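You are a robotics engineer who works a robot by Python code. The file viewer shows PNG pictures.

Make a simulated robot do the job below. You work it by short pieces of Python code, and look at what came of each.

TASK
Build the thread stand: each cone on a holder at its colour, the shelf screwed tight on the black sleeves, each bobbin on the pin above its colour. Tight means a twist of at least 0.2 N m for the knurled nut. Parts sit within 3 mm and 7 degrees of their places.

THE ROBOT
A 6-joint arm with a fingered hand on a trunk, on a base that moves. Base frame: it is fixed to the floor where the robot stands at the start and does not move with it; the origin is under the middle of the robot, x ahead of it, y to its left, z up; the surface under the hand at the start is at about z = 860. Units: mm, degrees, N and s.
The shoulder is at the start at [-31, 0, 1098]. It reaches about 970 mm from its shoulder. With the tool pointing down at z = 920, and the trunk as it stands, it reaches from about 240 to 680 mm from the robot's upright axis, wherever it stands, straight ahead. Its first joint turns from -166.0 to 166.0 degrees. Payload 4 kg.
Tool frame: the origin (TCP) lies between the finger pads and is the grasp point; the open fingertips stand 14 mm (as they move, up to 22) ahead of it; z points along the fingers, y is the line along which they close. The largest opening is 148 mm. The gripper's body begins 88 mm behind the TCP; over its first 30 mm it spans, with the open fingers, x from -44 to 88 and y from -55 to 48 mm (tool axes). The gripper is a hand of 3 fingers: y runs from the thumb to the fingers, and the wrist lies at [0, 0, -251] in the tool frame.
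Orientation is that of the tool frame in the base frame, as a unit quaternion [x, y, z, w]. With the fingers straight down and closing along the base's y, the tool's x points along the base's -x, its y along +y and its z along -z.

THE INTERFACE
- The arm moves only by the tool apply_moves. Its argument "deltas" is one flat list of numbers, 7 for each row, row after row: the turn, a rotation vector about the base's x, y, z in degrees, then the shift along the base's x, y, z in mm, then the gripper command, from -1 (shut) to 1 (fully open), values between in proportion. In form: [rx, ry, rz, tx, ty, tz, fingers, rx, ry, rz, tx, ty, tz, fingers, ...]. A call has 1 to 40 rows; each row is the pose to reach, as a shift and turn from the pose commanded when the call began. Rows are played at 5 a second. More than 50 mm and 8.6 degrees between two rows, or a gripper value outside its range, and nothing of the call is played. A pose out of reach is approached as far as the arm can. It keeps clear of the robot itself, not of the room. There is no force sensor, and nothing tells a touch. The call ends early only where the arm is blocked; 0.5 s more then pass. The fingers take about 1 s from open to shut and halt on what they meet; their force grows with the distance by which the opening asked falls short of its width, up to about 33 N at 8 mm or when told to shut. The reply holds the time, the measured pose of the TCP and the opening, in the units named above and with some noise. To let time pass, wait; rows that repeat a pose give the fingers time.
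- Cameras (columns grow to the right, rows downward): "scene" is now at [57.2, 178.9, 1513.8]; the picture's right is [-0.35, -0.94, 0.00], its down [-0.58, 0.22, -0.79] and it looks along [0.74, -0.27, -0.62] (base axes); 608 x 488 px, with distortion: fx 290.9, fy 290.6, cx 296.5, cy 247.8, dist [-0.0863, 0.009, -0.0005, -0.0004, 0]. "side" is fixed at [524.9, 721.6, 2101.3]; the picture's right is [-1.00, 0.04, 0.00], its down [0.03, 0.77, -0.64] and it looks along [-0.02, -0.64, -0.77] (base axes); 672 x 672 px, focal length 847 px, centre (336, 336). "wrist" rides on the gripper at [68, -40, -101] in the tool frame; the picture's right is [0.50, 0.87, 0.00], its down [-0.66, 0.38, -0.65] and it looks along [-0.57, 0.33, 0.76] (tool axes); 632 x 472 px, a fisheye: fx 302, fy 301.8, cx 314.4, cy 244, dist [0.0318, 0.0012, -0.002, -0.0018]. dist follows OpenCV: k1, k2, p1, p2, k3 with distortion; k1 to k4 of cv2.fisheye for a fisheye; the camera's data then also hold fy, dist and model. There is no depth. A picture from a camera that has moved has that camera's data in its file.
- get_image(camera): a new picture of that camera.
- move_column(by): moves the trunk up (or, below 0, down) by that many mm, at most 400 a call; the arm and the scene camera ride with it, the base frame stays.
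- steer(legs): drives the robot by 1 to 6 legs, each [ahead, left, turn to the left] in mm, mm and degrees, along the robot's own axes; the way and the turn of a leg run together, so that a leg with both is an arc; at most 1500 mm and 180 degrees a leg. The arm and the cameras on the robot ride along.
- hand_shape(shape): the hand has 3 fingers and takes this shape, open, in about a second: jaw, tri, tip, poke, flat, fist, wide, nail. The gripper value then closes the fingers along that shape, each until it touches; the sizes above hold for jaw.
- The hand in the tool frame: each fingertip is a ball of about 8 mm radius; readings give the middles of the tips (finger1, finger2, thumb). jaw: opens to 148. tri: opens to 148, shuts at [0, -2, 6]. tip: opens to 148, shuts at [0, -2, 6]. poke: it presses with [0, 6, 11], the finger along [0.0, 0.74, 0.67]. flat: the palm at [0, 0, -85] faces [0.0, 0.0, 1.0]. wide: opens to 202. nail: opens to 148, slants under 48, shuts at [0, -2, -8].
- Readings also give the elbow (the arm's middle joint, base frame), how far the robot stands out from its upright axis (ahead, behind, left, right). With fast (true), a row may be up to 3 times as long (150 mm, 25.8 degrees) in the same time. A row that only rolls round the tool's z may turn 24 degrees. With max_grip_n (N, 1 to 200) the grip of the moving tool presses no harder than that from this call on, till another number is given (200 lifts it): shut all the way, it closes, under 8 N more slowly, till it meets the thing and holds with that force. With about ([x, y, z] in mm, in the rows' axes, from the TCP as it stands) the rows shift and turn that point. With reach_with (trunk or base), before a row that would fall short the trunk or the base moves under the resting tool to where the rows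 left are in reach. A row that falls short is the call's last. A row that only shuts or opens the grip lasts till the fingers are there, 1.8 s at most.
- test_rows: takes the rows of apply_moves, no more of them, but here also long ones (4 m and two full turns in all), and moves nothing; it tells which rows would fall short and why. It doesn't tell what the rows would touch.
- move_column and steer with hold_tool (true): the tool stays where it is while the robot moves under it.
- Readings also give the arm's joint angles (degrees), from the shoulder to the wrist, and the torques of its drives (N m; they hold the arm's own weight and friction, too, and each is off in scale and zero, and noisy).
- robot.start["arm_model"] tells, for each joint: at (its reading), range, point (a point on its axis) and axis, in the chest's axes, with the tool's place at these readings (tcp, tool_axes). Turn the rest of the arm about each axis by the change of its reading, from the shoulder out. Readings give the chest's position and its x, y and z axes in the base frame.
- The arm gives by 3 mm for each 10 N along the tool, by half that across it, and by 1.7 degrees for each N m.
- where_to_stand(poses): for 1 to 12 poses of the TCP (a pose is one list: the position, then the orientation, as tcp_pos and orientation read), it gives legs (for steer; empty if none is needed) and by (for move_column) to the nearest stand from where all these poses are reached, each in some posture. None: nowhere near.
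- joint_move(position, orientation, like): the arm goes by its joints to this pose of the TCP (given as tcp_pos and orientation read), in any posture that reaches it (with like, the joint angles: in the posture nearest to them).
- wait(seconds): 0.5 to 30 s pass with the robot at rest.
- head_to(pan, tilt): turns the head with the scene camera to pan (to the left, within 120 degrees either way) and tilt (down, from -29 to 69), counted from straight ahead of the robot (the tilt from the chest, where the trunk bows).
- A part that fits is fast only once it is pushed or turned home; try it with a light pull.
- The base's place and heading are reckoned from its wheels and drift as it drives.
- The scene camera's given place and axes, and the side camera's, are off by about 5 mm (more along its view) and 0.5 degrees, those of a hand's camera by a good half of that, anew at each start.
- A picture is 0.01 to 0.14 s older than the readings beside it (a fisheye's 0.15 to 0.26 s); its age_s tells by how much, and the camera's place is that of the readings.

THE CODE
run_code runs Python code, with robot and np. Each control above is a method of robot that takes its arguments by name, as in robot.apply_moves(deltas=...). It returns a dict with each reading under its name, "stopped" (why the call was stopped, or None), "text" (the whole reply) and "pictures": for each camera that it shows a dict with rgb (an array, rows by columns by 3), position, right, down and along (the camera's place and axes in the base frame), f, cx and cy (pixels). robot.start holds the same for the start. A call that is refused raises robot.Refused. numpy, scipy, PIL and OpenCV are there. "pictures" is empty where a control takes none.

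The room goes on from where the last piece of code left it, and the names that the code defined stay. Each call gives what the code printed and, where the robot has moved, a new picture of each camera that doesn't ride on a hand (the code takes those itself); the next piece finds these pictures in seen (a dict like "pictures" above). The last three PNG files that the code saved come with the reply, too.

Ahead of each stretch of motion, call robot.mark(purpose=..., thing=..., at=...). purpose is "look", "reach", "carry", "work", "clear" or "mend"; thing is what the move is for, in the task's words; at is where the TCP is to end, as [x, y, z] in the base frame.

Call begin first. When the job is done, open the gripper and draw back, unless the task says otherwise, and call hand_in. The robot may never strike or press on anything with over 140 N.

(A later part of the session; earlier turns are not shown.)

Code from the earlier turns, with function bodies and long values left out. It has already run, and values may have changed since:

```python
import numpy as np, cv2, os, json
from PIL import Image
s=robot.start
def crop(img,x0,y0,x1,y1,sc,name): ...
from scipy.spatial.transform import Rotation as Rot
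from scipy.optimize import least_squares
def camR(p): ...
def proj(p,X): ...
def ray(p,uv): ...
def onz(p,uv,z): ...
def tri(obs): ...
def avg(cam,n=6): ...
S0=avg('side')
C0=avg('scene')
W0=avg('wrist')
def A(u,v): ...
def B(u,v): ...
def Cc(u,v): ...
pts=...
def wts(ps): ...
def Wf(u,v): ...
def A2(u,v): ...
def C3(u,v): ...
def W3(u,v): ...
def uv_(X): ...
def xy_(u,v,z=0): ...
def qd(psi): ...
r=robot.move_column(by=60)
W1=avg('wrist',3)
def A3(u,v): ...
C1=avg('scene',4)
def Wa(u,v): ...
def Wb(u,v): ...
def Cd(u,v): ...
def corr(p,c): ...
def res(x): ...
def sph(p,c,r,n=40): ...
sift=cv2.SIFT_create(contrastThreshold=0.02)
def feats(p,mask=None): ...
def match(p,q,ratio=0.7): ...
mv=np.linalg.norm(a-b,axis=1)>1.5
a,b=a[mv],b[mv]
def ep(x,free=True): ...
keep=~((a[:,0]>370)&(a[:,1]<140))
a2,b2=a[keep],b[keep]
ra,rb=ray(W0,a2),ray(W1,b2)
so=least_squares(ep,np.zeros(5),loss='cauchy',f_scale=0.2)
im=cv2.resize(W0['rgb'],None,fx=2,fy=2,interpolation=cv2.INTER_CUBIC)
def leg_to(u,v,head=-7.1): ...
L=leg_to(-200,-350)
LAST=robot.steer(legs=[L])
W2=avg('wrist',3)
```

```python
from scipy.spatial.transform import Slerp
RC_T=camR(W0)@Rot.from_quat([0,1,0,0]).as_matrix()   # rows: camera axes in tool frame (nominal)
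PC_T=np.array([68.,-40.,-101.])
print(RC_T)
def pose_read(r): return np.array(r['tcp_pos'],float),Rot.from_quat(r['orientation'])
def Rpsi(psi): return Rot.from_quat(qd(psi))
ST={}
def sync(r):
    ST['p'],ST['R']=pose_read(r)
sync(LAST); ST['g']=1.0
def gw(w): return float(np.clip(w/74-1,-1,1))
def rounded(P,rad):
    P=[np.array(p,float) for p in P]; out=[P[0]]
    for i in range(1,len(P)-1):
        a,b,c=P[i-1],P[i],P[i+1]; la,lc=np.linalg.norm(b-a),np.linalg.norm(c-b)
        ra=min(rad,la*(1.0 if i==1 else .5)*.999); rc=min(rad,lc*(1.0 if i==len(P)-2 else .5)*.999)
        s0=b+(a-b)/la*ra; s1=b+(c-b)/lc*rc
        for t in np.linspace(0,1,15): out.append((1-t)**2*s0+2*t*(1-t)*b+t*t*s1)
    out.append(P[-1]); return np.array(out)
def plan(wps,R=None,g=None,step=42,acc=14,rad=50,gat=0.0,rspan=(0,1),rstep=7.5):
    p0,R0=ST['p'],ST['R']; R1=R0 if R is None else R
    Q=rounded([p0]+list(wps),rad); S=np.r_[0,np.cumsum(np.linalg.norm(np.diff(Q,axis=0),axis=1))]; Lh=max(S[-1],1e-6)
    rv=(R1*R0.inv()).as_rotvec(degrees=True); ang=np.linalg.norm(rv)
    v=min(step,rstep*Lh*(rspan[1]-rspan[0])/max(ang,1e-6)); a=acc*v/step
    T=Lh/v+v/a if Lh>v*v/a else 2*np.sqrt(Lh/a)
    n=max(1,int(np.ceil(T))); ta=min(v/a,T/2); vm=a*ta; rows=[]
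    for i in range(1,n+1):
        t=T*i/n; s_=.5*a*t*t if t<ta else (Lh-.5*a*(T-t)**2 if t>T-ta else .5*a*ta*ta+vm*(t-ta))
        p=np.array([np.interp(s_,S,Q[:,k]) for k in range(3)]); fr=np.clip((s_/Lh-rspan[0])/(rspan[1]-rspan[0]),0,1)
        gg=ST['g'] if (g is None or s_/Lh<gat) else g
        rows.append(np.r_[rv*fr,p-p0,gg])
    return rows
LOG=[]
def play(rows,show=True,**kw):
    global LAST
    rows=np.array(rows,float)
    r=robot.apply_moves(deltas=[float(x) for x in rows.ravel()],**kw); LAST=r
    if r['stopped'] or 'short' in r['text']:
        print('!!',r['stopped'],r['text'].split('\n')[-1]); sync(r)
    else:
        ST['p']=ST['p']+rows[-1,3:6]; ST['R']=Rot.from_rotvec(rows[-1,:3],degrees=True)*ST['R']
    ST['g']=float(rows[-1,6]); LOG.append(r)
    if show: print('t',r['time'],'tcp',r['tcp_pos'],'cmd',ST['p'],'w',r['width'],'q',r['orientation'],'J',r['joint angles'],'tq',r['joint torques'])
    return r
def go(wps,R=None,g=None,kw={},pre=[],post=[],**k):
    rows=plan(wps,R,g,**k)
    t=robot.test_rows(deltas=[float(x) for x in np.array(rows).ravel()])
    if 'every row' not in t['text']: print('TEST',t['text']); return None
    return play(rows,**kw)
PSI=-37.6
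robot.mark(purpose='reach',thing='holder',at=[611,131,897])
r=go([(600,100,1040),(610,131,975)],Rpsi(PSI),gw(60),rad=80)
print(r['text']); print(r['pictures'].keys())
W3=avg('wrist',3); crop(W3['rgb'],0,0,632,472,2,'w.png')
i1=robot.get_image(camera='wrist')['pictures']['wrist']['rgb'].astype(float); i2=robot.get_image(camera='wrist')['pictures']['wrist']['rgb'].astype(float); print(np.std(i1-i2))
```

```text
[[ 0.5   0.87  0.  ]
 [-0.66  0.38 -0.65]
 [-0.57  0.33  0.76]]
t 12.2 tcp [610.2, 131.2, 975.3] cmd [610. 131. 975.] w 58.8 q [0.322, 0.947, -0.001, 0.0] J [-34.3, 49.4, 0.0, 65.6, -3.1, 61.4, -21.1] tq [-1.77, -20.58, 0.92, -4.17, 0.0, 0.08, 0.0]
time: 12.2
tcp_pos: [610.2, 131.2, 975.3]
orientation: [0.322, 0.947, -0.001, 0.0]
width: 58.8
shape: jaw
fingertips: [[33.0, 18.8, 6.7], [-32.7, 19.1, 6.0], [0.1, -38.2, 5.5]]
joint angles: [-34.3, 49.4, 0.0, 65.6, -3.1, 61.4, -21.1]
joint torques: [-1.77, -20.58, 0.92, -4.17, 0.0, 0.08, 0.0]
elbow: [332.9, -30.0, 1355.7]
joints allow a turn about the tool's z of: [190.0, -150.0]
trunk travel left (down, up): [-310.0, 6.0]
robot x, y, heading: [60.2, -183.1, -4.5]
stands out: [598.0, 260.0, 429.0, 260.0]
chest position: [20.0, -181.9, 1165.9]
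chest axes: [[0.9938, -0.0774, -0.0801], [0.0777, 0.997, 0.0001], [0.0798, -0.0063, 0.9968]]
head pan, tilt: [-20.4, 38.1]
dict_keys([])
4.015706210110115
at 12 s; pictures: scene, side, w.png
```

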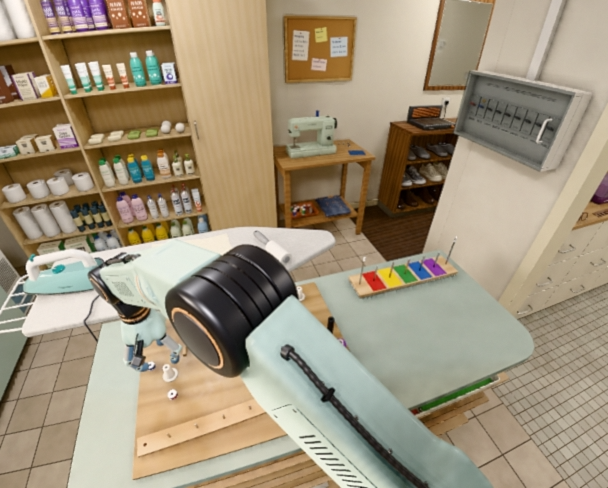

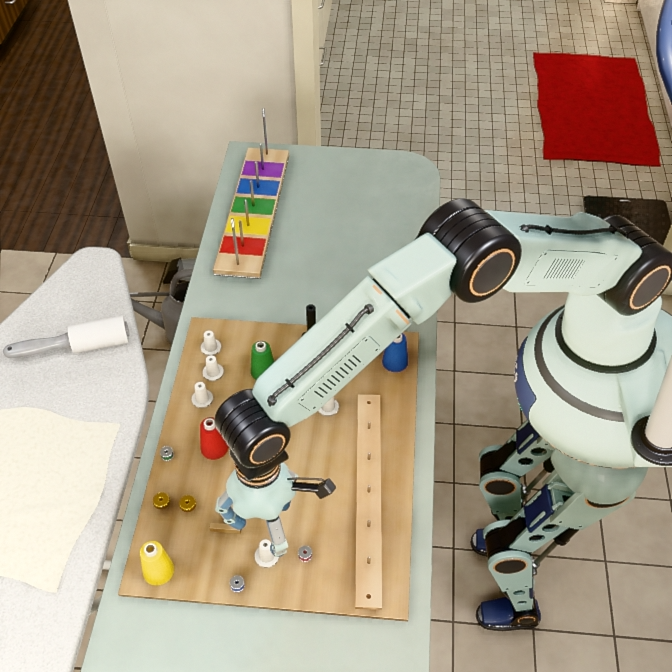

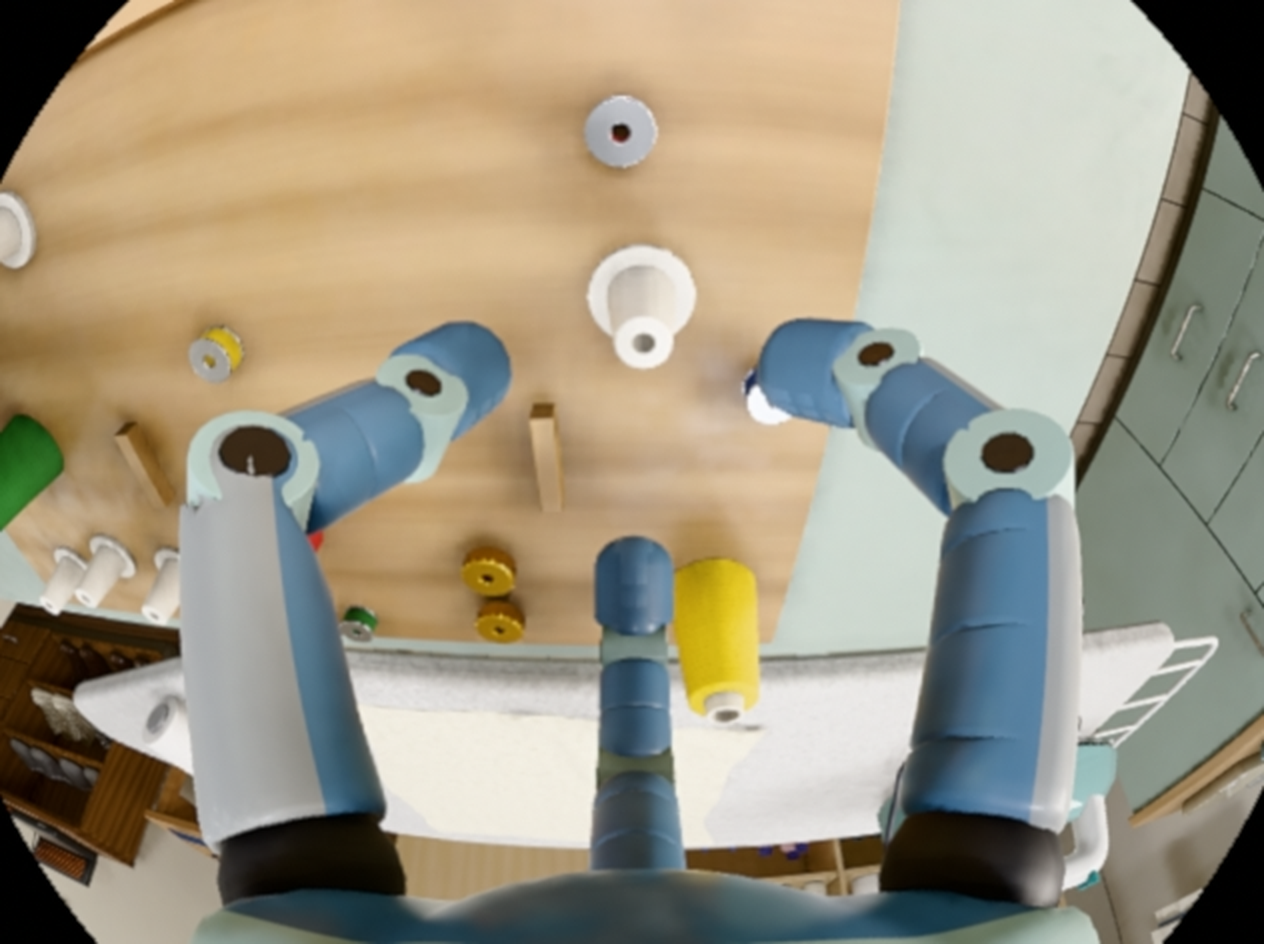

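```python
W3=avg('wrist',10)
crop(W3['rgb'],270,35,370,195,8,'a.png')
for k,uv in [('h5',Wf(644,343)),('br',Wf(620,132)),('n1',Wf(500,626)),('n2',Wf(488,578)),('yc',Wf(726,714)),('by',Wf(209,361)),('bg',Wf(358,630))]:
    print(k,tri([(W3,uv),(S0,pts[k][0])]),tri([(W3,uv),(C0,pts[k][1])]))
print(W3['position'],LAST['tcp_pos'])
```

```text
h5 (array([610.79, 136.81, 921.76]), [array([ 0.7, -0.7]), array([-0.3, -0.3])]) (array([644.47, 130.8 , 856.06]), [array([-3.3,  0.1]), array([-0.9,  0.2])])
br (array([553.14, 137.45, 895.33]), [array([ 0.6, -3.2]), array([-1.2, -0.3])]) (array([560.41, 132.91, 851.29]), [array([-3.4,  0.3]), array([-0.9,  0.2])])
n1 (array([781.4 ,  37.75, 889.35]), [array([-1.7,  1. ]), array([0. , 1.4])]) (array([776.91,  36.1 , 882.76]), [array([-3.5, -6.3]), array([-1.4, -1.8])])
n2 (array([737.8 ,  45.8 , 893.09]), [array([-1.4,  0.9]), array([0.1, 1.1])]) (array([751.12,  37.16, 869.33]), [array([-1.6, -7.6]), array([-0.9, -2.3])])
yc (array([776.53, 152.34, 951.2 ]), [array([-0.9,  0.8]), array([0.2, 0.7])]) (array([714.98, 150.6 , 982.45]), [array([-0.1,  0.1]), array([-0.,  0.])])
by (array([601.76, -40.91, 889.98]), [array([-3.4, -0.6]), array([-1.1,  1.5])]) (array([606.81, -54.04, 865.96]), [array([ 2.8, -6.5]), array([ 0.4, -2.1])])
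bg (array([781.73, -51.96, 888.14]), [array([-2.2,  0.6]), array([-0.4,  1.6])]) (array([786.74, -59.24, 873.4 ]), [array([-1.9, -6.6]), array([-1.1, -2.1])])
[ 532.1  143.1 1077. ] [610.2, 131.2, 975.3]
at 12 s; pictures: a.png
```

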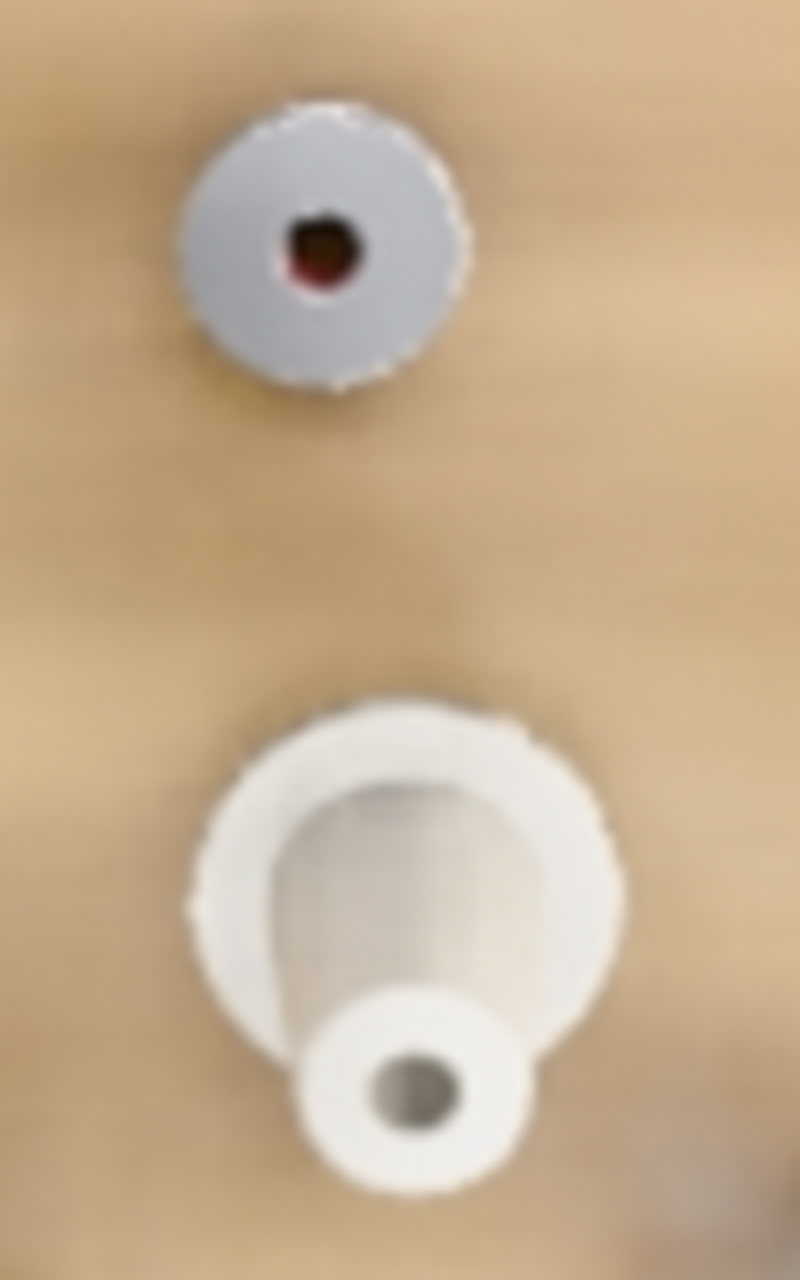

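```python
from scipy.ndimage import map_coordinates, gaussian_filter1d
# model: d -> (circles[(z,r)], sides[(z0,z1,r0,r1)], solids[(z0,z1,r0,r1)]); origin at the middle of the top face
def m_holder(d):
    H,tf=d['H'],d['tf']
    return [(0,d['rt']),(0,d['rh']),(-H+tf,d['rf'],'far'),(-H,d['rf'],'near'),(-H+tf,d['rb'])],[(-H+tf,0,d['rb'],d['rt'])],[(-H+tf,0,d['rb'],d['rt']),(-H,-H+tf,d['rf'],d['rf'])]
DIM={'holder':dict(H=42.,tf=3.,rt=8.5,rh=3.3,rf=18.7,rb=11.5)}
MOD={'holder':m_holder}
def Rtilt(t): return Rot.from_rotvec([t[0],t[1],0],degrees=True).as_matrix()
def samples(p,model,X,t=(0,0),n=48):
    cs,ss,sol=model; R=Rtilt(t); c=R.T@(np.array(p['position'])-X); az=np.arctan2(c[1],c[0]); out=[]
    for i,ci_ in enumerate(cs):
        m=int(np.clip(ci_[1]*5,16,n*1.5))
        for a in np.arange(m)*2*np.pi/m:
            lim=np.clip(ci_[1]/np.hypot(c[0],c[1]),-1,1); near=np.cos(a)>lim
            if len(ci_)>2 and ((ci_[2]=='far' and near) or (ci_[2]=='near' and not near)): continue
            out.append((0,i,az+a))
    for i,s_ in enumerate(ss):
        for sg in (-1,1):
            for f in np.linspace(.08,.92,int(np.clip(abs(s_[1]-s_[0])/2.5,3,30))): out.append((sg,i,f))
    return np.array(out)
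def spts(p,model,X,t,sm,loc=False):
    cs,ss,sol=model; R=Rtilt(t); c=R.T@(np.array(p['position'])-X); az=np.arctan2(c[1],c[0]); D=np.hypot(c[0],c[1])
    P=np.zeros((len(sm),3)); T=np.zeros((len(sm),3)); k=sm[:,0]==0; idx=sm[:,1].astype(int)
    if k.any():
        C=np.array([x[:2] for x in cs])[idx[k]]; a=sm[k,2]
        P[k]=np.c_[C[:,1]*np.cos(a),C[:,1]*np.sin(a),C[:,0]]; T[k]=np.c_[-np.sin(a),np.cos(a),0*a]
    k=~k
    if k.any():
        Q=np.array(ss)[idx[k]]; f=sm[k,2]; sl=(Q[:,3]-Q[:,2])/(Q[:,1]-Q[:,0]); rc=Q[:,2]+sl*(c[2]-Q[:,0])
        a=az+sm[k,0]*np.arccos(np.clip(rc/D,-1,1)); r=Q[:,2]+f*(Q[:,3]-Q[:,2])
        P[k]=np.c_[r*np.cos(a),r*np.sin(a),Q[:,0]+f*(Q[:,1]-Q[:,0])]; T[k]=np.c_[sl*np.cos(a),sl*np.sin(a),np.ones(len(a))]
    if loc: return P,c
    return P@R.T+X,T@R.T
def visible(p,model,X,t,sm):
    P,c=spts(p,model,X,t,sm,True); d=c-P; d/=np.linalg.norm(d,axis=1)[:,None]; ok=np.ones(len(P),bool)
    Q=P[:,None]+d[:,None]*np.arange(1,130,1.)[None,:,None]; rr=np.hypot(Q[...,0],Q[...,1])
    for z0,z1,r0,r1 in model[2]:
        r=r0+(Q[...,2]-z0)/(z1-z0)*(r1-r0); ok&=~((Q[...,2]>z0+.05)&(Q[...,2]<z1-.05)&(rr<r-.15)).any(1)
    return ok
def edges(p,u,nrm,w,mask=None,thr=3):
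    if 'f32' not in p: p['f32']=p['rgb'].astype(np.float32)
    o=np.arange(-w-2,w+2.01,.25); G=u[:,None]+nrm[:,None]*o[None,:,None]; tg=np.c_[-nrm[:,1],nrm[:,0]]; V=0
    for e in (-.7,0,.7):
        H_=G+tg[:,None]*e
        V=V+np.stack([map_coordinates(p['f32'][...,c],[H_[...,1],H_[...,0]],order=1,mode='nearest') for c in range(3)],-1)/3
    g=np.linalg.norm(gaussian_filter1d(V,2.0,axis=1,order=1),axis=-1)*4
    pk=np.zeros_like(g,bool); pk[:,1:-1]=(g[:,1:-1]>g[:,:-2])&(g[:,1:-1]>=g[:,2:])
    sc_=np.where(pk&(np.abs(o)<=w),g*np.exp(-.5*(o/w)**2),0); j=np.clip(sc_.argmax(1),1,len(o)-2); i=np.arange(len(u))
    a,b,c=g[i,j-1],g[i,j],g[i,j+1]; off=o[j]+.25*np.clip(.5*(a-c)/np.minimum(a-2*b+c,-1e-6),-1,1)
    ok=(sc_.max(1)>0)&(b>thr)&(u[:,0]>3)&(u[:,1]>3)&(u[:,0]<p['rgb'].shape[1]-4)&(u[:,1]<p['rgb'].shape[0]-4)
    if mask is not None: ok&=~mask[np.clip(u[:,1].round().astype(int),0,mask.shape[0]-1),np.clip(u[:,0].round().astype(int),0,mask.shape[1]-1)]
    return u+nrm*off[:,None],ok,b
def find(p,model,X,t,w,mask=None):
    sm=samples(p,model,X,t); sm=sm[visible(p,model,X,t,sm)]; P,T=spts(p,model,X,t,sm); u=proj(p,P); tg=proj(p,P+T*.1)-u
    nrm=np.c_[-tg[:,1],tg[:,0]]; nrm/=np.linalg.norm(nrm,axis=1)[:,None]+1e-12
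    m,ok,b=edges(p,u,nrm,w,mask if mask is not None else p.get('mask')); return sm[ok],m[ok],nrm[ok],np.clip(b[ok]/20,.3,1)
def fit(views,kind,X,t=(0,0),free=(),tilt=False,zsig=None,ws=(5,3,2,1.5),verbose=True,tsig=5):
    d=dict(DIM[kind]); X0=np.array(X,float); x=np.r_[X0,t,[d[k] for k in free]]; t0_=np.array(t,float)
    def unp(x):
        dd=dict(d); dd.update(zip(free,x[5:])); return MOD[kind](dd),x[:3],x[3:5],dd
    for w in ws:
        mo,X,t,dd=unp(x); F=[find(p,mo,X,t,w) for p in views]
        def rs(x):
            mo,X,t,dd=unp(x); o=[np.sum((proj(p,spts(p,mo,X,t,f[0])[0])-f[1])*f[2],1)*f[3] for p,f in zip(views,F)]
            return np.concatenate(o)
        def full(x):
            e=rs(x); c=max(.25,w/6); e=np.sign(e)*c*np.sqrt(np.log1p((e/c)**2))
            return np.r_[e/.3,(x[3:5]-t0_)/(tsig if tilt else .001),(x[2]-X0[2])/(zsig or 1e3),(x[5:]-[d[k] for k in free])/5]
        so=least_squares(full,x); x=so.x
    mo,X,t,dd=unp(x); e=rs(x); sd=np.sqrt(np.diag(np.linalg.inv(so.jac.T@so.jac)))
    if verbose: print(kind,'X',X,'t',t,{k:round(float(dd[k]),2) for k in free},'n',len(e),'med',round(float(np.median(np.abs(e))),2),'sd',sd[:5])
    return dict(X=X,t=t,d=dd,mo=mo,F=F,kind=kind)
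def over(p,items,name=None,box=None,sc=6,extra=[],pad=15):
    U=[]
    for f in items:
        sm=samples(p,f['mo'],f['X'],f['t']); sm=sm[visible(p,f['mo'],f['X'],f['t'],sm)]; U.append(proj(p,spts(p,f['mo'],f['X'],f['t'],sm)[0]))
    if len(extra): U.append(proj(p,extra))
    U=np.concatenate(U); Hh,Ww=p['rgb'].shape[:2]
    if box is None: box=(max(0,int(U[:,0].min()-pad)),max(0,int(U[:,1].min()-pad)),min(Ww,int(U[:,0].max()+pad)),min(Hh,int(U[:,1].max()+pad)))
    x0,y0,x1,y1=box; sc=int(max(1,min(sc,1300//(x1-x0),1000//(y1-y0))))
    im=cv2.resize(p['rgb'][y0:y1,x0:x1],None,fx=sc,fy=sc,interpolation=cv2.INTER_CUBIC)
    for u in U: cv2.circle(im,(int(((u[0]-x0+.5)*sc-.5)*16),int(((u[1]-y0+.5)*sc-.5)*16)),22,(255,0,255),-1,cv2.LINE_AA,4)
    if name: Image.fromarray(im).save(name)
    return im
def side_by(ims,name):
    h=max(i.shape[0] for i in ims); Image.fromarray(np.hstack([np.pad(i,((0,h-i.shape[0]),(0,6),(0,0))) for i in ims])).save(name)
f=fit([W3],'holder',onz(W3,Wf(644,343),917),free=('H','rt','rh','rb'))
over(W3,[f],'a.png',sc=10)
```

```text
holder X [615.85 135.72 912.4 ] t [-0.  0.] {'H': 38.02, 'rt': 8.87, 'rh': 3.24, 'rb': 12.64} n 177 med 0.13 sd [0.18 0.03 0.37 0.   0.  ]
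at 12 s; pictures: a.png
```

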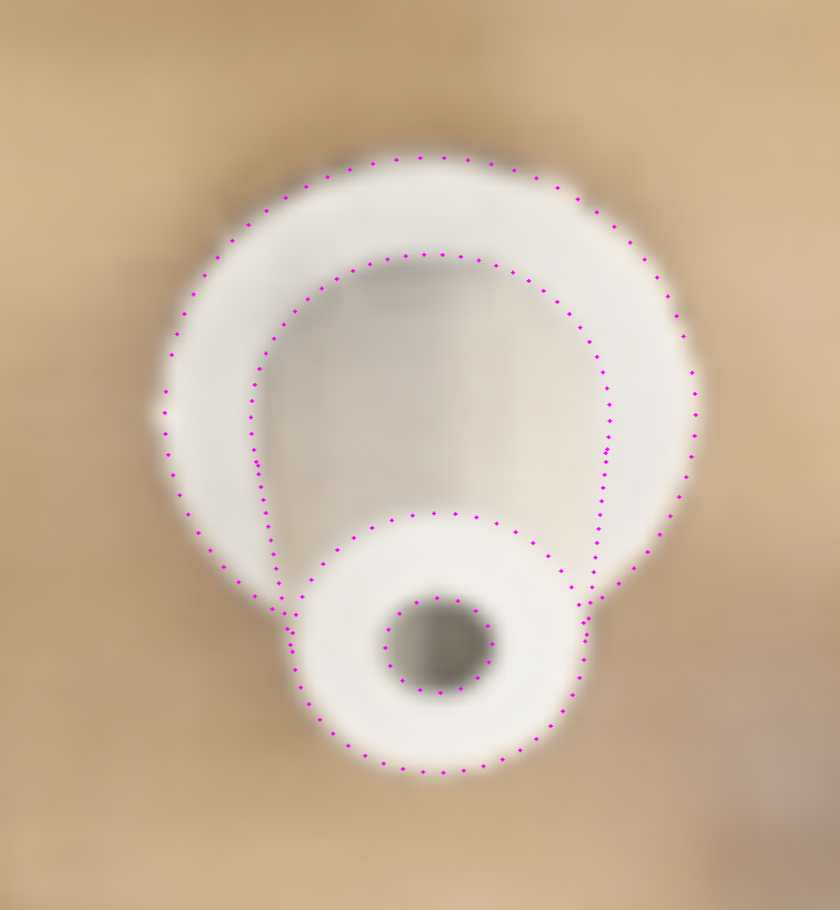

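```python
DIM['holder'].update(f['d'])
r=go([(615.5,135.5,925)],g=gw(44),step=25,acc=10)
W4=avg('wrist',10); print(W4['position'],r['fingertips'])
f4=fit([W4],'holder',f['X'],free=('H','rt','rh','rb'))
fj=fit([W3,W4],'holder',f['X'],free=('H','rt','rh','rb','rf','tf'))
side_by([over(W3,[fj],sc=6),over(W4,[fj],sc=6)],'a.png'); crop(W4['rgb'],0,0,632,472,2,'w.png')
```

```text
t 13.4 tcp [614.8, 134.3, 924.8] cmd [615.5 135.5 925. ] w 43.7 q [0.322, 0.947, -0.002, 0.0] J [-34.2, 54.4, 0.0, 64.2, -3.2, 57.8, -21.0] tq [-2.27, -21.13, 0.99, -4.11, -0.06, 0.05, 0.02]
[ 538.4  147.1 1026.2] [[25.3, 15.2, 6.1], [-26.5, 15.5, 5.7], [0.0, -29.4, 6.5]]
holder X [617.76 136.34 907.58] t [-0.  0.] {'H': 38.16, 'rt': 8.83, 'rh': 3.4, 'rb': 12.86} n 172 med 0.18 sd [0.15 0.03 0.23 0.   0.  ]
holder X [620.29 135.86 903.8 ] t [-0.  0.] {'H': 38.2, 'rt': 9.2, 'rh': 3.48, 'rb': 13.02, 'rf': 19.61, 'tf': 0.99} n 359 med 0.3 sd [0.26 0.04 0.42 0.   0.  ]
at 13 s; pictures: scene, side, a.png, w.png
```

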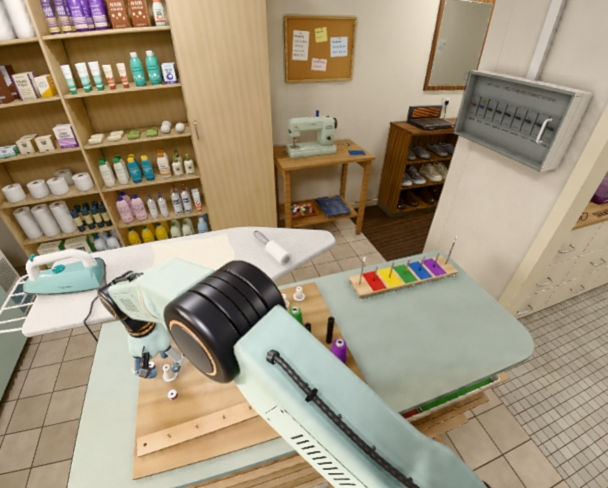

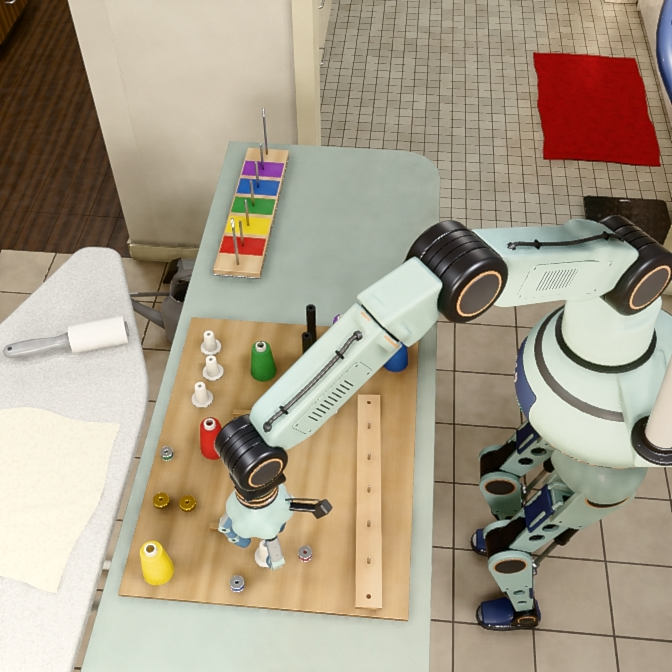

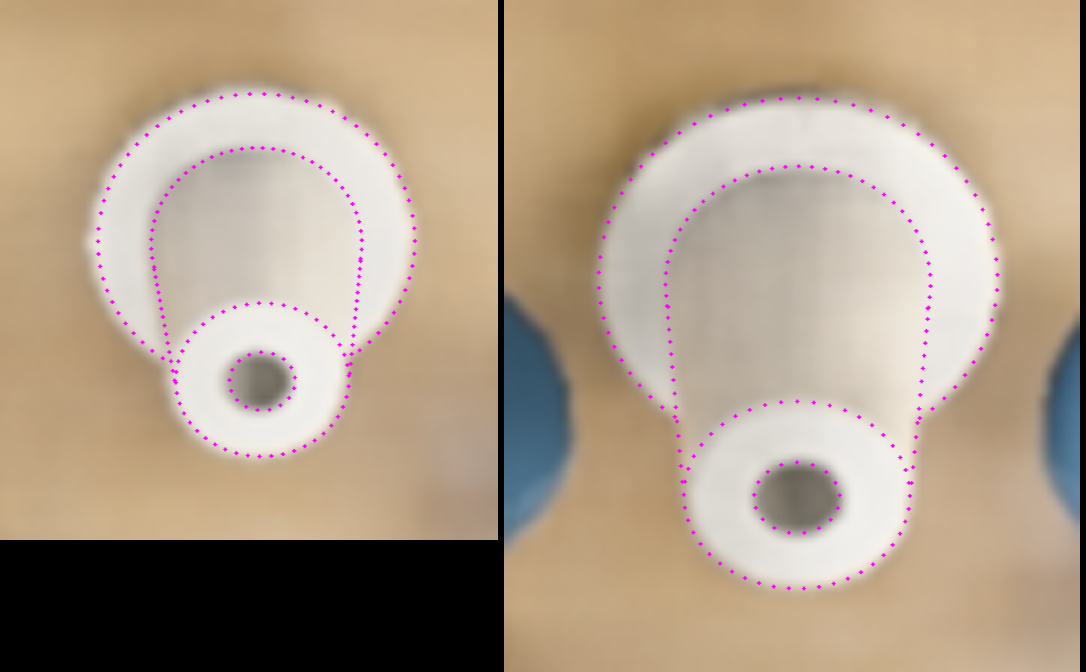

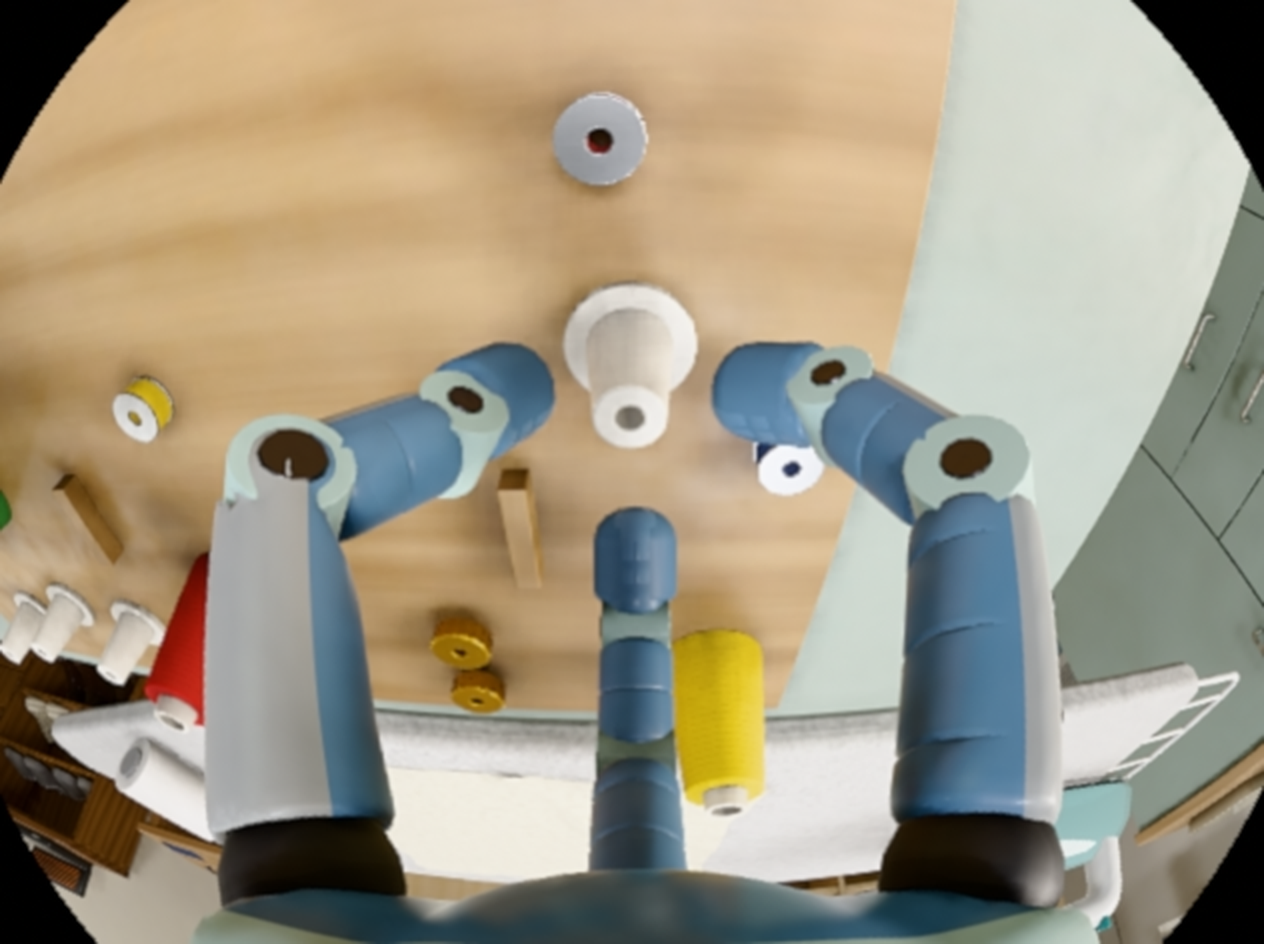

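```python
r=robot.wait(seconds=0.5); print(r['time'],r['tcp_pos'],r['orientation'])
W5=avg('wrist',10); print(W5['position'],W5['age_s'])
f5=fit([W5],'holder',f4['X'],free=('H','rt','rh','rb'))
print(f4['X']-W4['position'],f5['X']-W5['position'])
Ss=avg('side',10)
for k in ('h1','h2','h3'):
    X=onz(S0,pts[k][0],902); fit([S0],'holder',X,free=('H','rf','rt'),zsig=.01,ws=(2,1.5,1))
```

```text
13.9 [614.7, 134.3, 925.1] [0.322, 0.947, -0.001, 0.0]
[ 538.2  147.1 1026.4] 0.228
holder X [616.79 135.96 910.35] t [-0.  0.] {'H': 38.28, 'rt': 8.84, 'rh': 3.43, 'rb': 12.86} n 180 med 0.2 sd [0.17 0.03 0.26 0.   0.  ]
[  79.36  -10.76 -118.62] [  78.59  -11.14 -116.05]
holder X [ 723.91 -298.9   902.  ] t [-0.  0.] {'H': 38.25, 'rf': 18.85, 'rt': 9.02} n 178 med 0.11 sd [0.07 0.15 0.01 0.   0.  ]
holder X [ 716.25 -239.22  902.  ] t [-0.  0.] {'H': 37.52, 'rf': 18.6, 'rt': 9.09} n 178 med 0.16 sd [0.08 0.17 0.01 0.   0.  ]
holder X [ 732.33 -180.06  902.  ] t [-0. -0.] {'H': 38.47, 'rf': 18.73, 'rt': 9.03} n 178 med 0.16 sd [0.08 0.17 0.01 0.   0.  ]
at 14 s; pictures: scene, side
```

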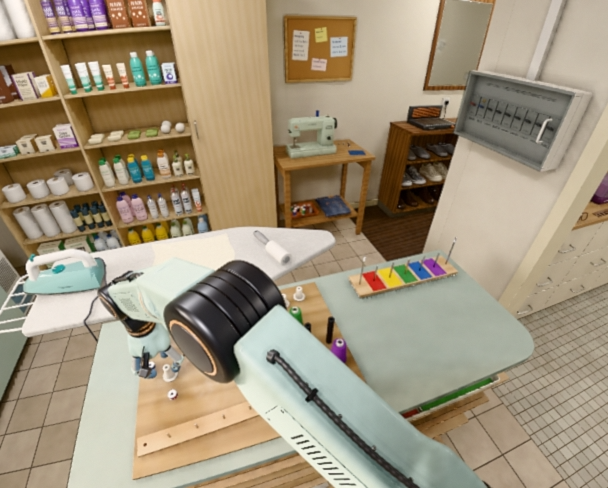

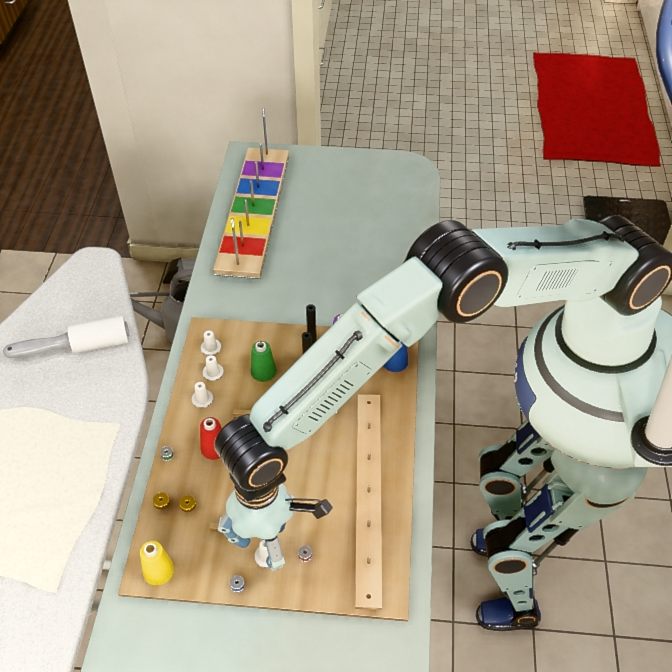

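```python
np.set_printoptions(precision=3)
def tool_of(p):
    Rt=camR(p).T@RC_T
    return np.array(p['position'])-Rt@PC_T, Rot.from_matrix(Rt)
for p,tc in ((W0,s['tcp_pos']),(W1,[283.3,-280.1,1153.1]),(W2,[321.8,-486.9,1154.6]),(W3,[610.2,131.2,975.3]),(W4,[614.8,134.3,924.8]),(W5,[614.7,134.3,925.1])):
    X,R=tool_of(p); print(X,X-tc,(R*Rpsi(0).inv()).as_rotvec(degrees=True),R.apply([0,0,1]))
print(r['text'])
np.set_printoptions(precision=2)
```

```text
[ 284.999 -279.997 1094.614] [0.099 0.403 0.514] [0. 0. 0.] [-0.  0. -1.]
[ 283.526 -280.848 1154.687] [ 0.226 -0.748  1.587] [ 0.092 -0.01  -0.012] [ 0.     0.002 -1.   ]
[ 322.496 -485.941 1156.204] [0.696 0.959 1.604] [ 0.09  -0.194 -4.367] [ 0.003  0.001 -1.   ]
[610.499 133.05  976.121] [0.299 1.85  0.821] [ -0.137  -0.114 -37.576] [ 0.001 -0.003 -1.   ]
[616.651 137.15  925.188] [1.851 2.85  0.388] [ -0.149  -0.019 -37.529] [-0.001 -0.003 -1.   ]
[616.531 137.203 925.449] [1.831 2.903 0.349] [ -0.107  -0.055 -37.525] [ 0.    -0.002 -1.   ]
time: 13.9
tcp_pos: [614.7, 134.3, 925.1]
orientation: [0.322, 0.947, -0.001, 0.0]
width: 43.9
shape: jaw
fingertips: [[25.3, 15.2, 6.1], [-26.5, 15.5, 5.7], [0.0, -29.4, 6.5]]
joint angles: [-34.2, 54.3, 0.0, 64.3, -3.2, 57.7, -21.0]
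joint torques: [-2.39, -20.85, 0.81, -4.22, -0.07, 0.11, -0.01]
elbow: [348.1, -21.4, 1328.8]
trunk travel left (down, up): [-310.0, 6.0]
robot x, y, heading: [60.2, -183.0, -4.5]
stands out: [599.0, 260.0, 429.0, 260.0]
chest position: [20.1, -181.8, 1165.9]
chest axes: [[0.9938, -0.0774, -0.0802], [0.0777, 0.997, 0.0], [0.0799, -0.0062, 0.9968]]
head pan, tilt: [-20.4, 38.1]
at 14 s; pictures: none, as the robot has not moved
```

```python
DIM['holder'].update(f5['d'])
def look(n=8,w=True):
    global LAST
    if w: LAST=robot.wait(seconds=0.5)
    p=avg('wrist',n); p['T'],p['Rt']=tool_of(p); p['tips']=np.array(LAST['fingertips']); VIEWS.append(p); return p
VIEWS=[]
W5['T'],W5['Rt']=tool_of(W5)
def tipc(t):
    t=np.array(t); A_=np.c_[2*t[:,:2],np.ones(3)]; c=np.linalg.solve(A_,(t[:,:2]**2).sum(1)); return c[:2],np.sqrt(c[2]+c[0]**2+c[1]**2),t[:,2].mean()
d=f5['X']+[0,0,-3]-W5['T']; print(d)
rows=plan([ST['p']+d],step=12,acc=6); rows.append(np.r_[rows[-1][:6],-1])
r=play(rows,max_grip_n=10); print(r['fingertips'],tipc(r['fingertips']))
W6=look(); f6=fit([W6],'holder',f5['X'],tilt=True); print('in tool',W6['Rt'].inv().apply(f6['X']-W6['T']))
over(W6,[f6],'a.png',pad=50)
```

```text
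[  0.26  -1.25 -18.1 ]
t 16.8 tcp [615.1, 133.8, 906.9] cmd [615.76 134.25 906.9 ] w 14.8 q [0.322, 0.947, -0.001, 0.0] J [-34.0, 55.8, 0.0, 64.6, -3.2, 55.9, -21.1] tq [-2.21, -20.87, 1.01, -4.06, -0.05, 0.1, -0.02]
[[14.4, 7.0, 4.6], [-13.0, 7.7, 5.3], [-0.5, -11.7, 5.2]] (array([0.58, 2.72]), np.float64(14.464622876924032), np.float64(5.033333333333332))
holder X [618.04 137.19 912.16] t [-1.07  0.71] {} n 126 med 0.16 sd [0.16 0.03 0.19 0.11 0.15]
in tool [ 0.63  2.67 -4.69]
at 17 s; pictures: scene, side, a.png
```

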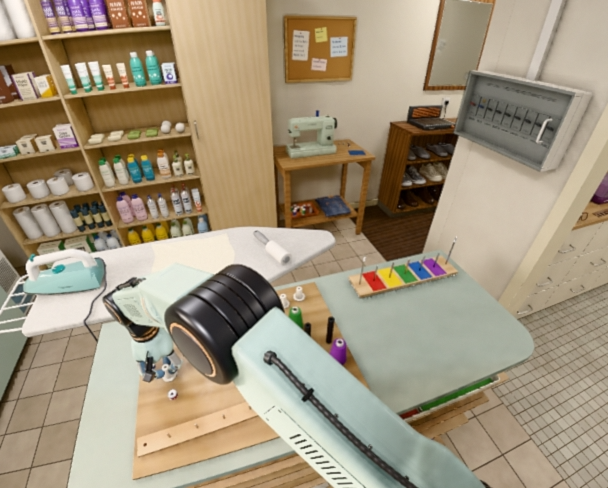

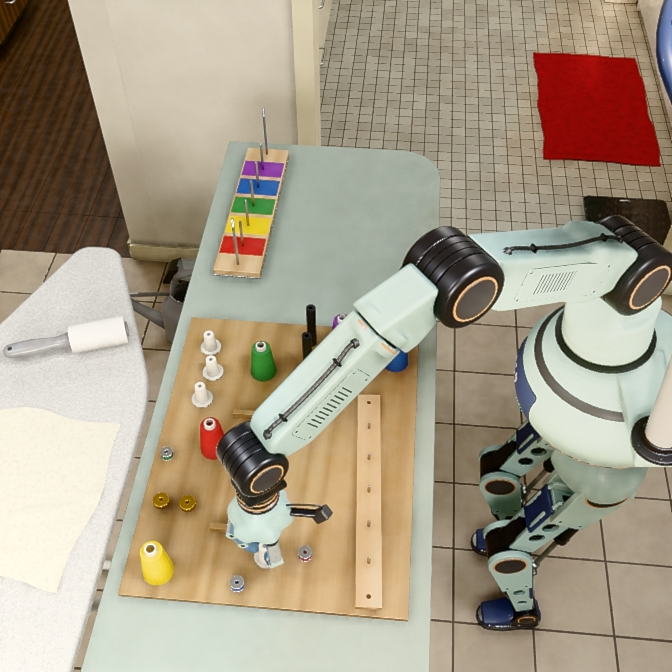

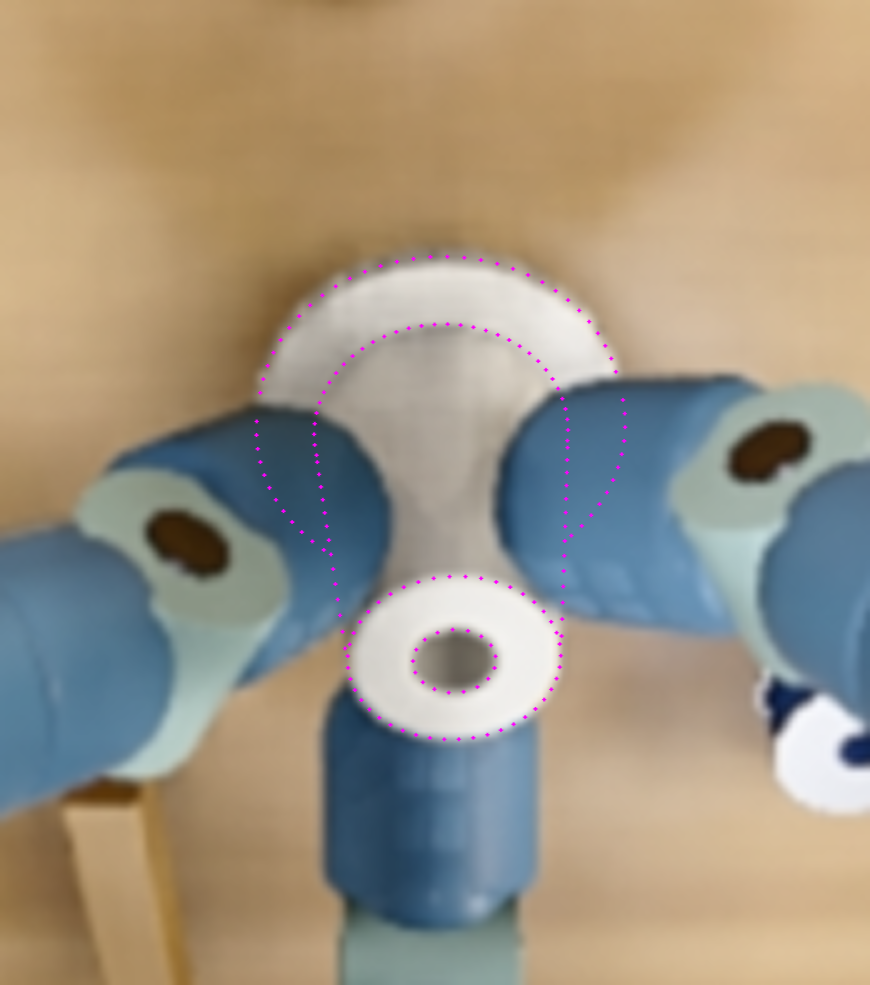

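```python
print(uv_(LAST['robot x, y, heading']))
robot.mark(purpose='carry',thing='holder',at=[636,-810,912])
T=xy_(370,-440,1060)
r=go([ST['p']+[0,0,140],T],rad=110)
W7=look(); crop(W7['rgb'],0,0,632,472,2,'w.png')
def held(p,kind,Xt,tt=(0,0),**k):
    f=fit([p],kind,p['T']+p['Rt'].apply(Xt),t=tt,tilt=True,**k); f['Xt']=p['Rt'].inv().apply(f['X']-p['T']); print(' in tool',f['Xt'],'tips',tipc(p['tips'])); return f
f7=held(W7,'holder',[0.6,2.7,-4.7],f6['t'])
```

```text
[-245.11 -214.94]
t 21.9 tcp [640.7, -482.4, 1060.4] cmd [ 642.78 -482.36 1060.  ] w 14.1 q [0.322, 0.947, -0.001, 0.0] J [22.7, 47.7, 0.0, 53.1, 1.8, 74.9, -80.0] tq [-0.16, -20.7, 1.03, -4.51, -0.16, 0.07, 0.05]
holder X [ 641.5  -478.89 1067.22] t [-0.7   1.25] {} n 123 med 0.24 sd [0.16 0.04 0.19 0.11 0.16]
 in tool [ 1.23  2.61 -5.63] tips (array([0.08, 2.4 ]), np.float64(14.112502112986423), np.float64(5.166666666666667))
at 22 s; pictures: scene, side, w.png
```

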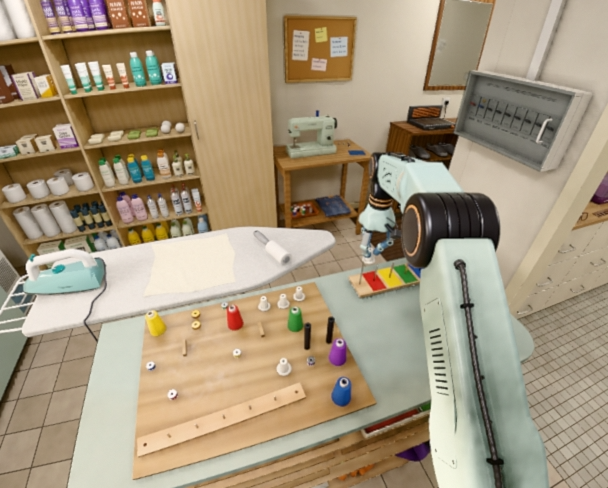

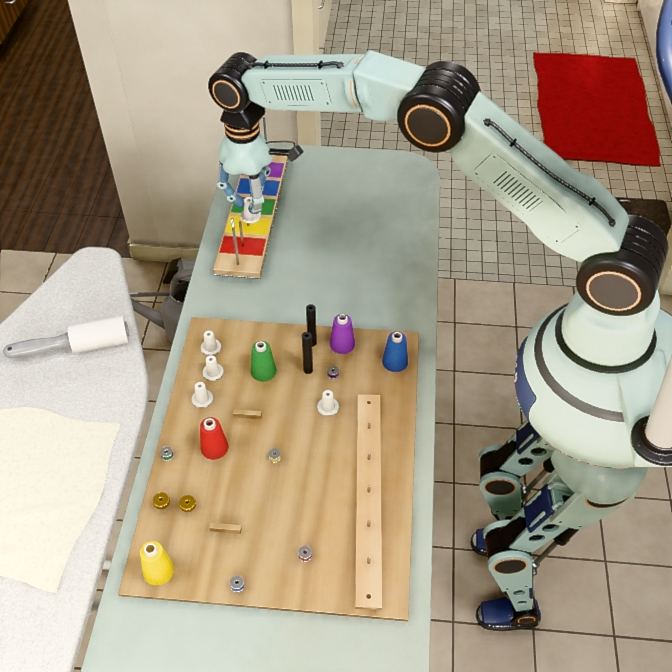

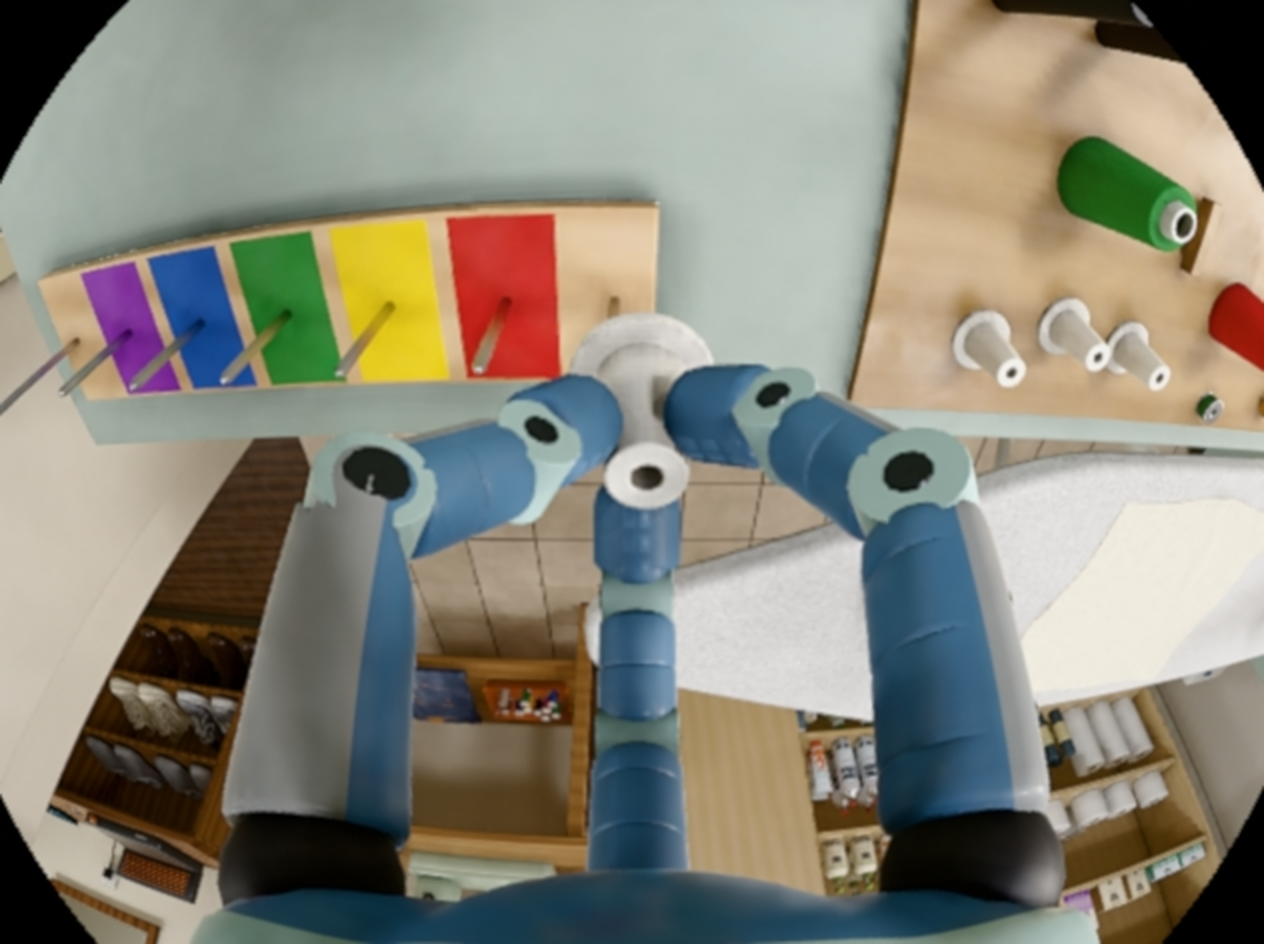

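```python
for z in (880,):
    for n,uv in [('red',[(447,217),(554,214),(561,378),(470,379)]),('yel',[(331,229),(427,220),(447,379),(351,381)]),('pur',[(81,272),(135,262),(180,390),(130,393)]),('board',[(657,205),(40,281),(88,400)]),('sp',[(614,301),(507,303),(390,306),(287,315),(199,324),(128,334),(76,343)])]:
        print(n,np.array([uv_(onz(W7,Wf(*u),z)) for u in uv]).round(1).tolist())
for n,uv in [('red',[(206,875),(458,892),(434,992),(176,974)]),('pur',[(336,424),(564,438),(545,526),(309,510)]),('sp',[(288,1045),(317,935),(349,810),(379,692),(409,582),(437,474),(461,382)])]:
    print(n,np.array([uv_(onz(S0,B(*u),873)) for u in uv]).round(1).tolist())
for k,uv in [('h1',(1011,372)),('h2',(1097,355)),('h3',(1159,377))]:
    f=fit([W7],'holder',onz(W7,Wf(*uv),910)); print(k,uv_(f['X']))
crop(W7['rgb'],0,85,350,225,4,'a.png')
```

```text
red [[361.9, -527.6], [363.8, -475.9], [454.3, -478.4], [453.3, -529.1]]
yel [[361.1, -589.7], [362.4, -537.8], [452.8, -542.3], [451.0, -601.2]]
pur [[355.1, -778.3], [358.1, -727.3], [447.7, -731.4], [445.9, -779.9]]
board [[360.3, -427.9], [352.7, -823.9], [447.4, -829.0]]
sp [[409.6, -448.8], [409.1, -502.9], [406.7, -566.1], [405.9, -629.7], [404.2, -693.9], [402.9, -756.8], [402.1, -812.5]]
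red [[452.4, -542.5], [363.2, -541.6], [364.4, -491.7], [454.2, -492.7]]
pur [[445.7, -794.1], [357.9, -793.2], [358.4, -741.0], [447.9, -742.6]]
sp [[410.2, -462.0], [408.9, -516.0], [407.6, -580.0], [406.4, -643.1], [404.4, -704.7], [403.0, -767.7], [401.7, -823.6]]
holder X [ 725.51 -286.06  907.39] t [ 0. -0.] {} n 173 med 0.24 sd [0.42 0.48 0.7  0.   0.  ]
h1 [ 427.83 -234.98]
holder X [ 717.33 -227.33  908.31] t [0. 0.] {} n 182 med 0.29 sd [0.49 0.77 0.86 0.   0.  ]
h2 [ 412.46 -177.71]
holder X [ 732.04 -170.51  910.3 ] t [-0. -0.] {} n 179 med 0.21 sd [0.53 0.95 0.83 0.   0.  ]
h3 [ 420.04 -119.51]
at 22 s; pictures: a.png
```

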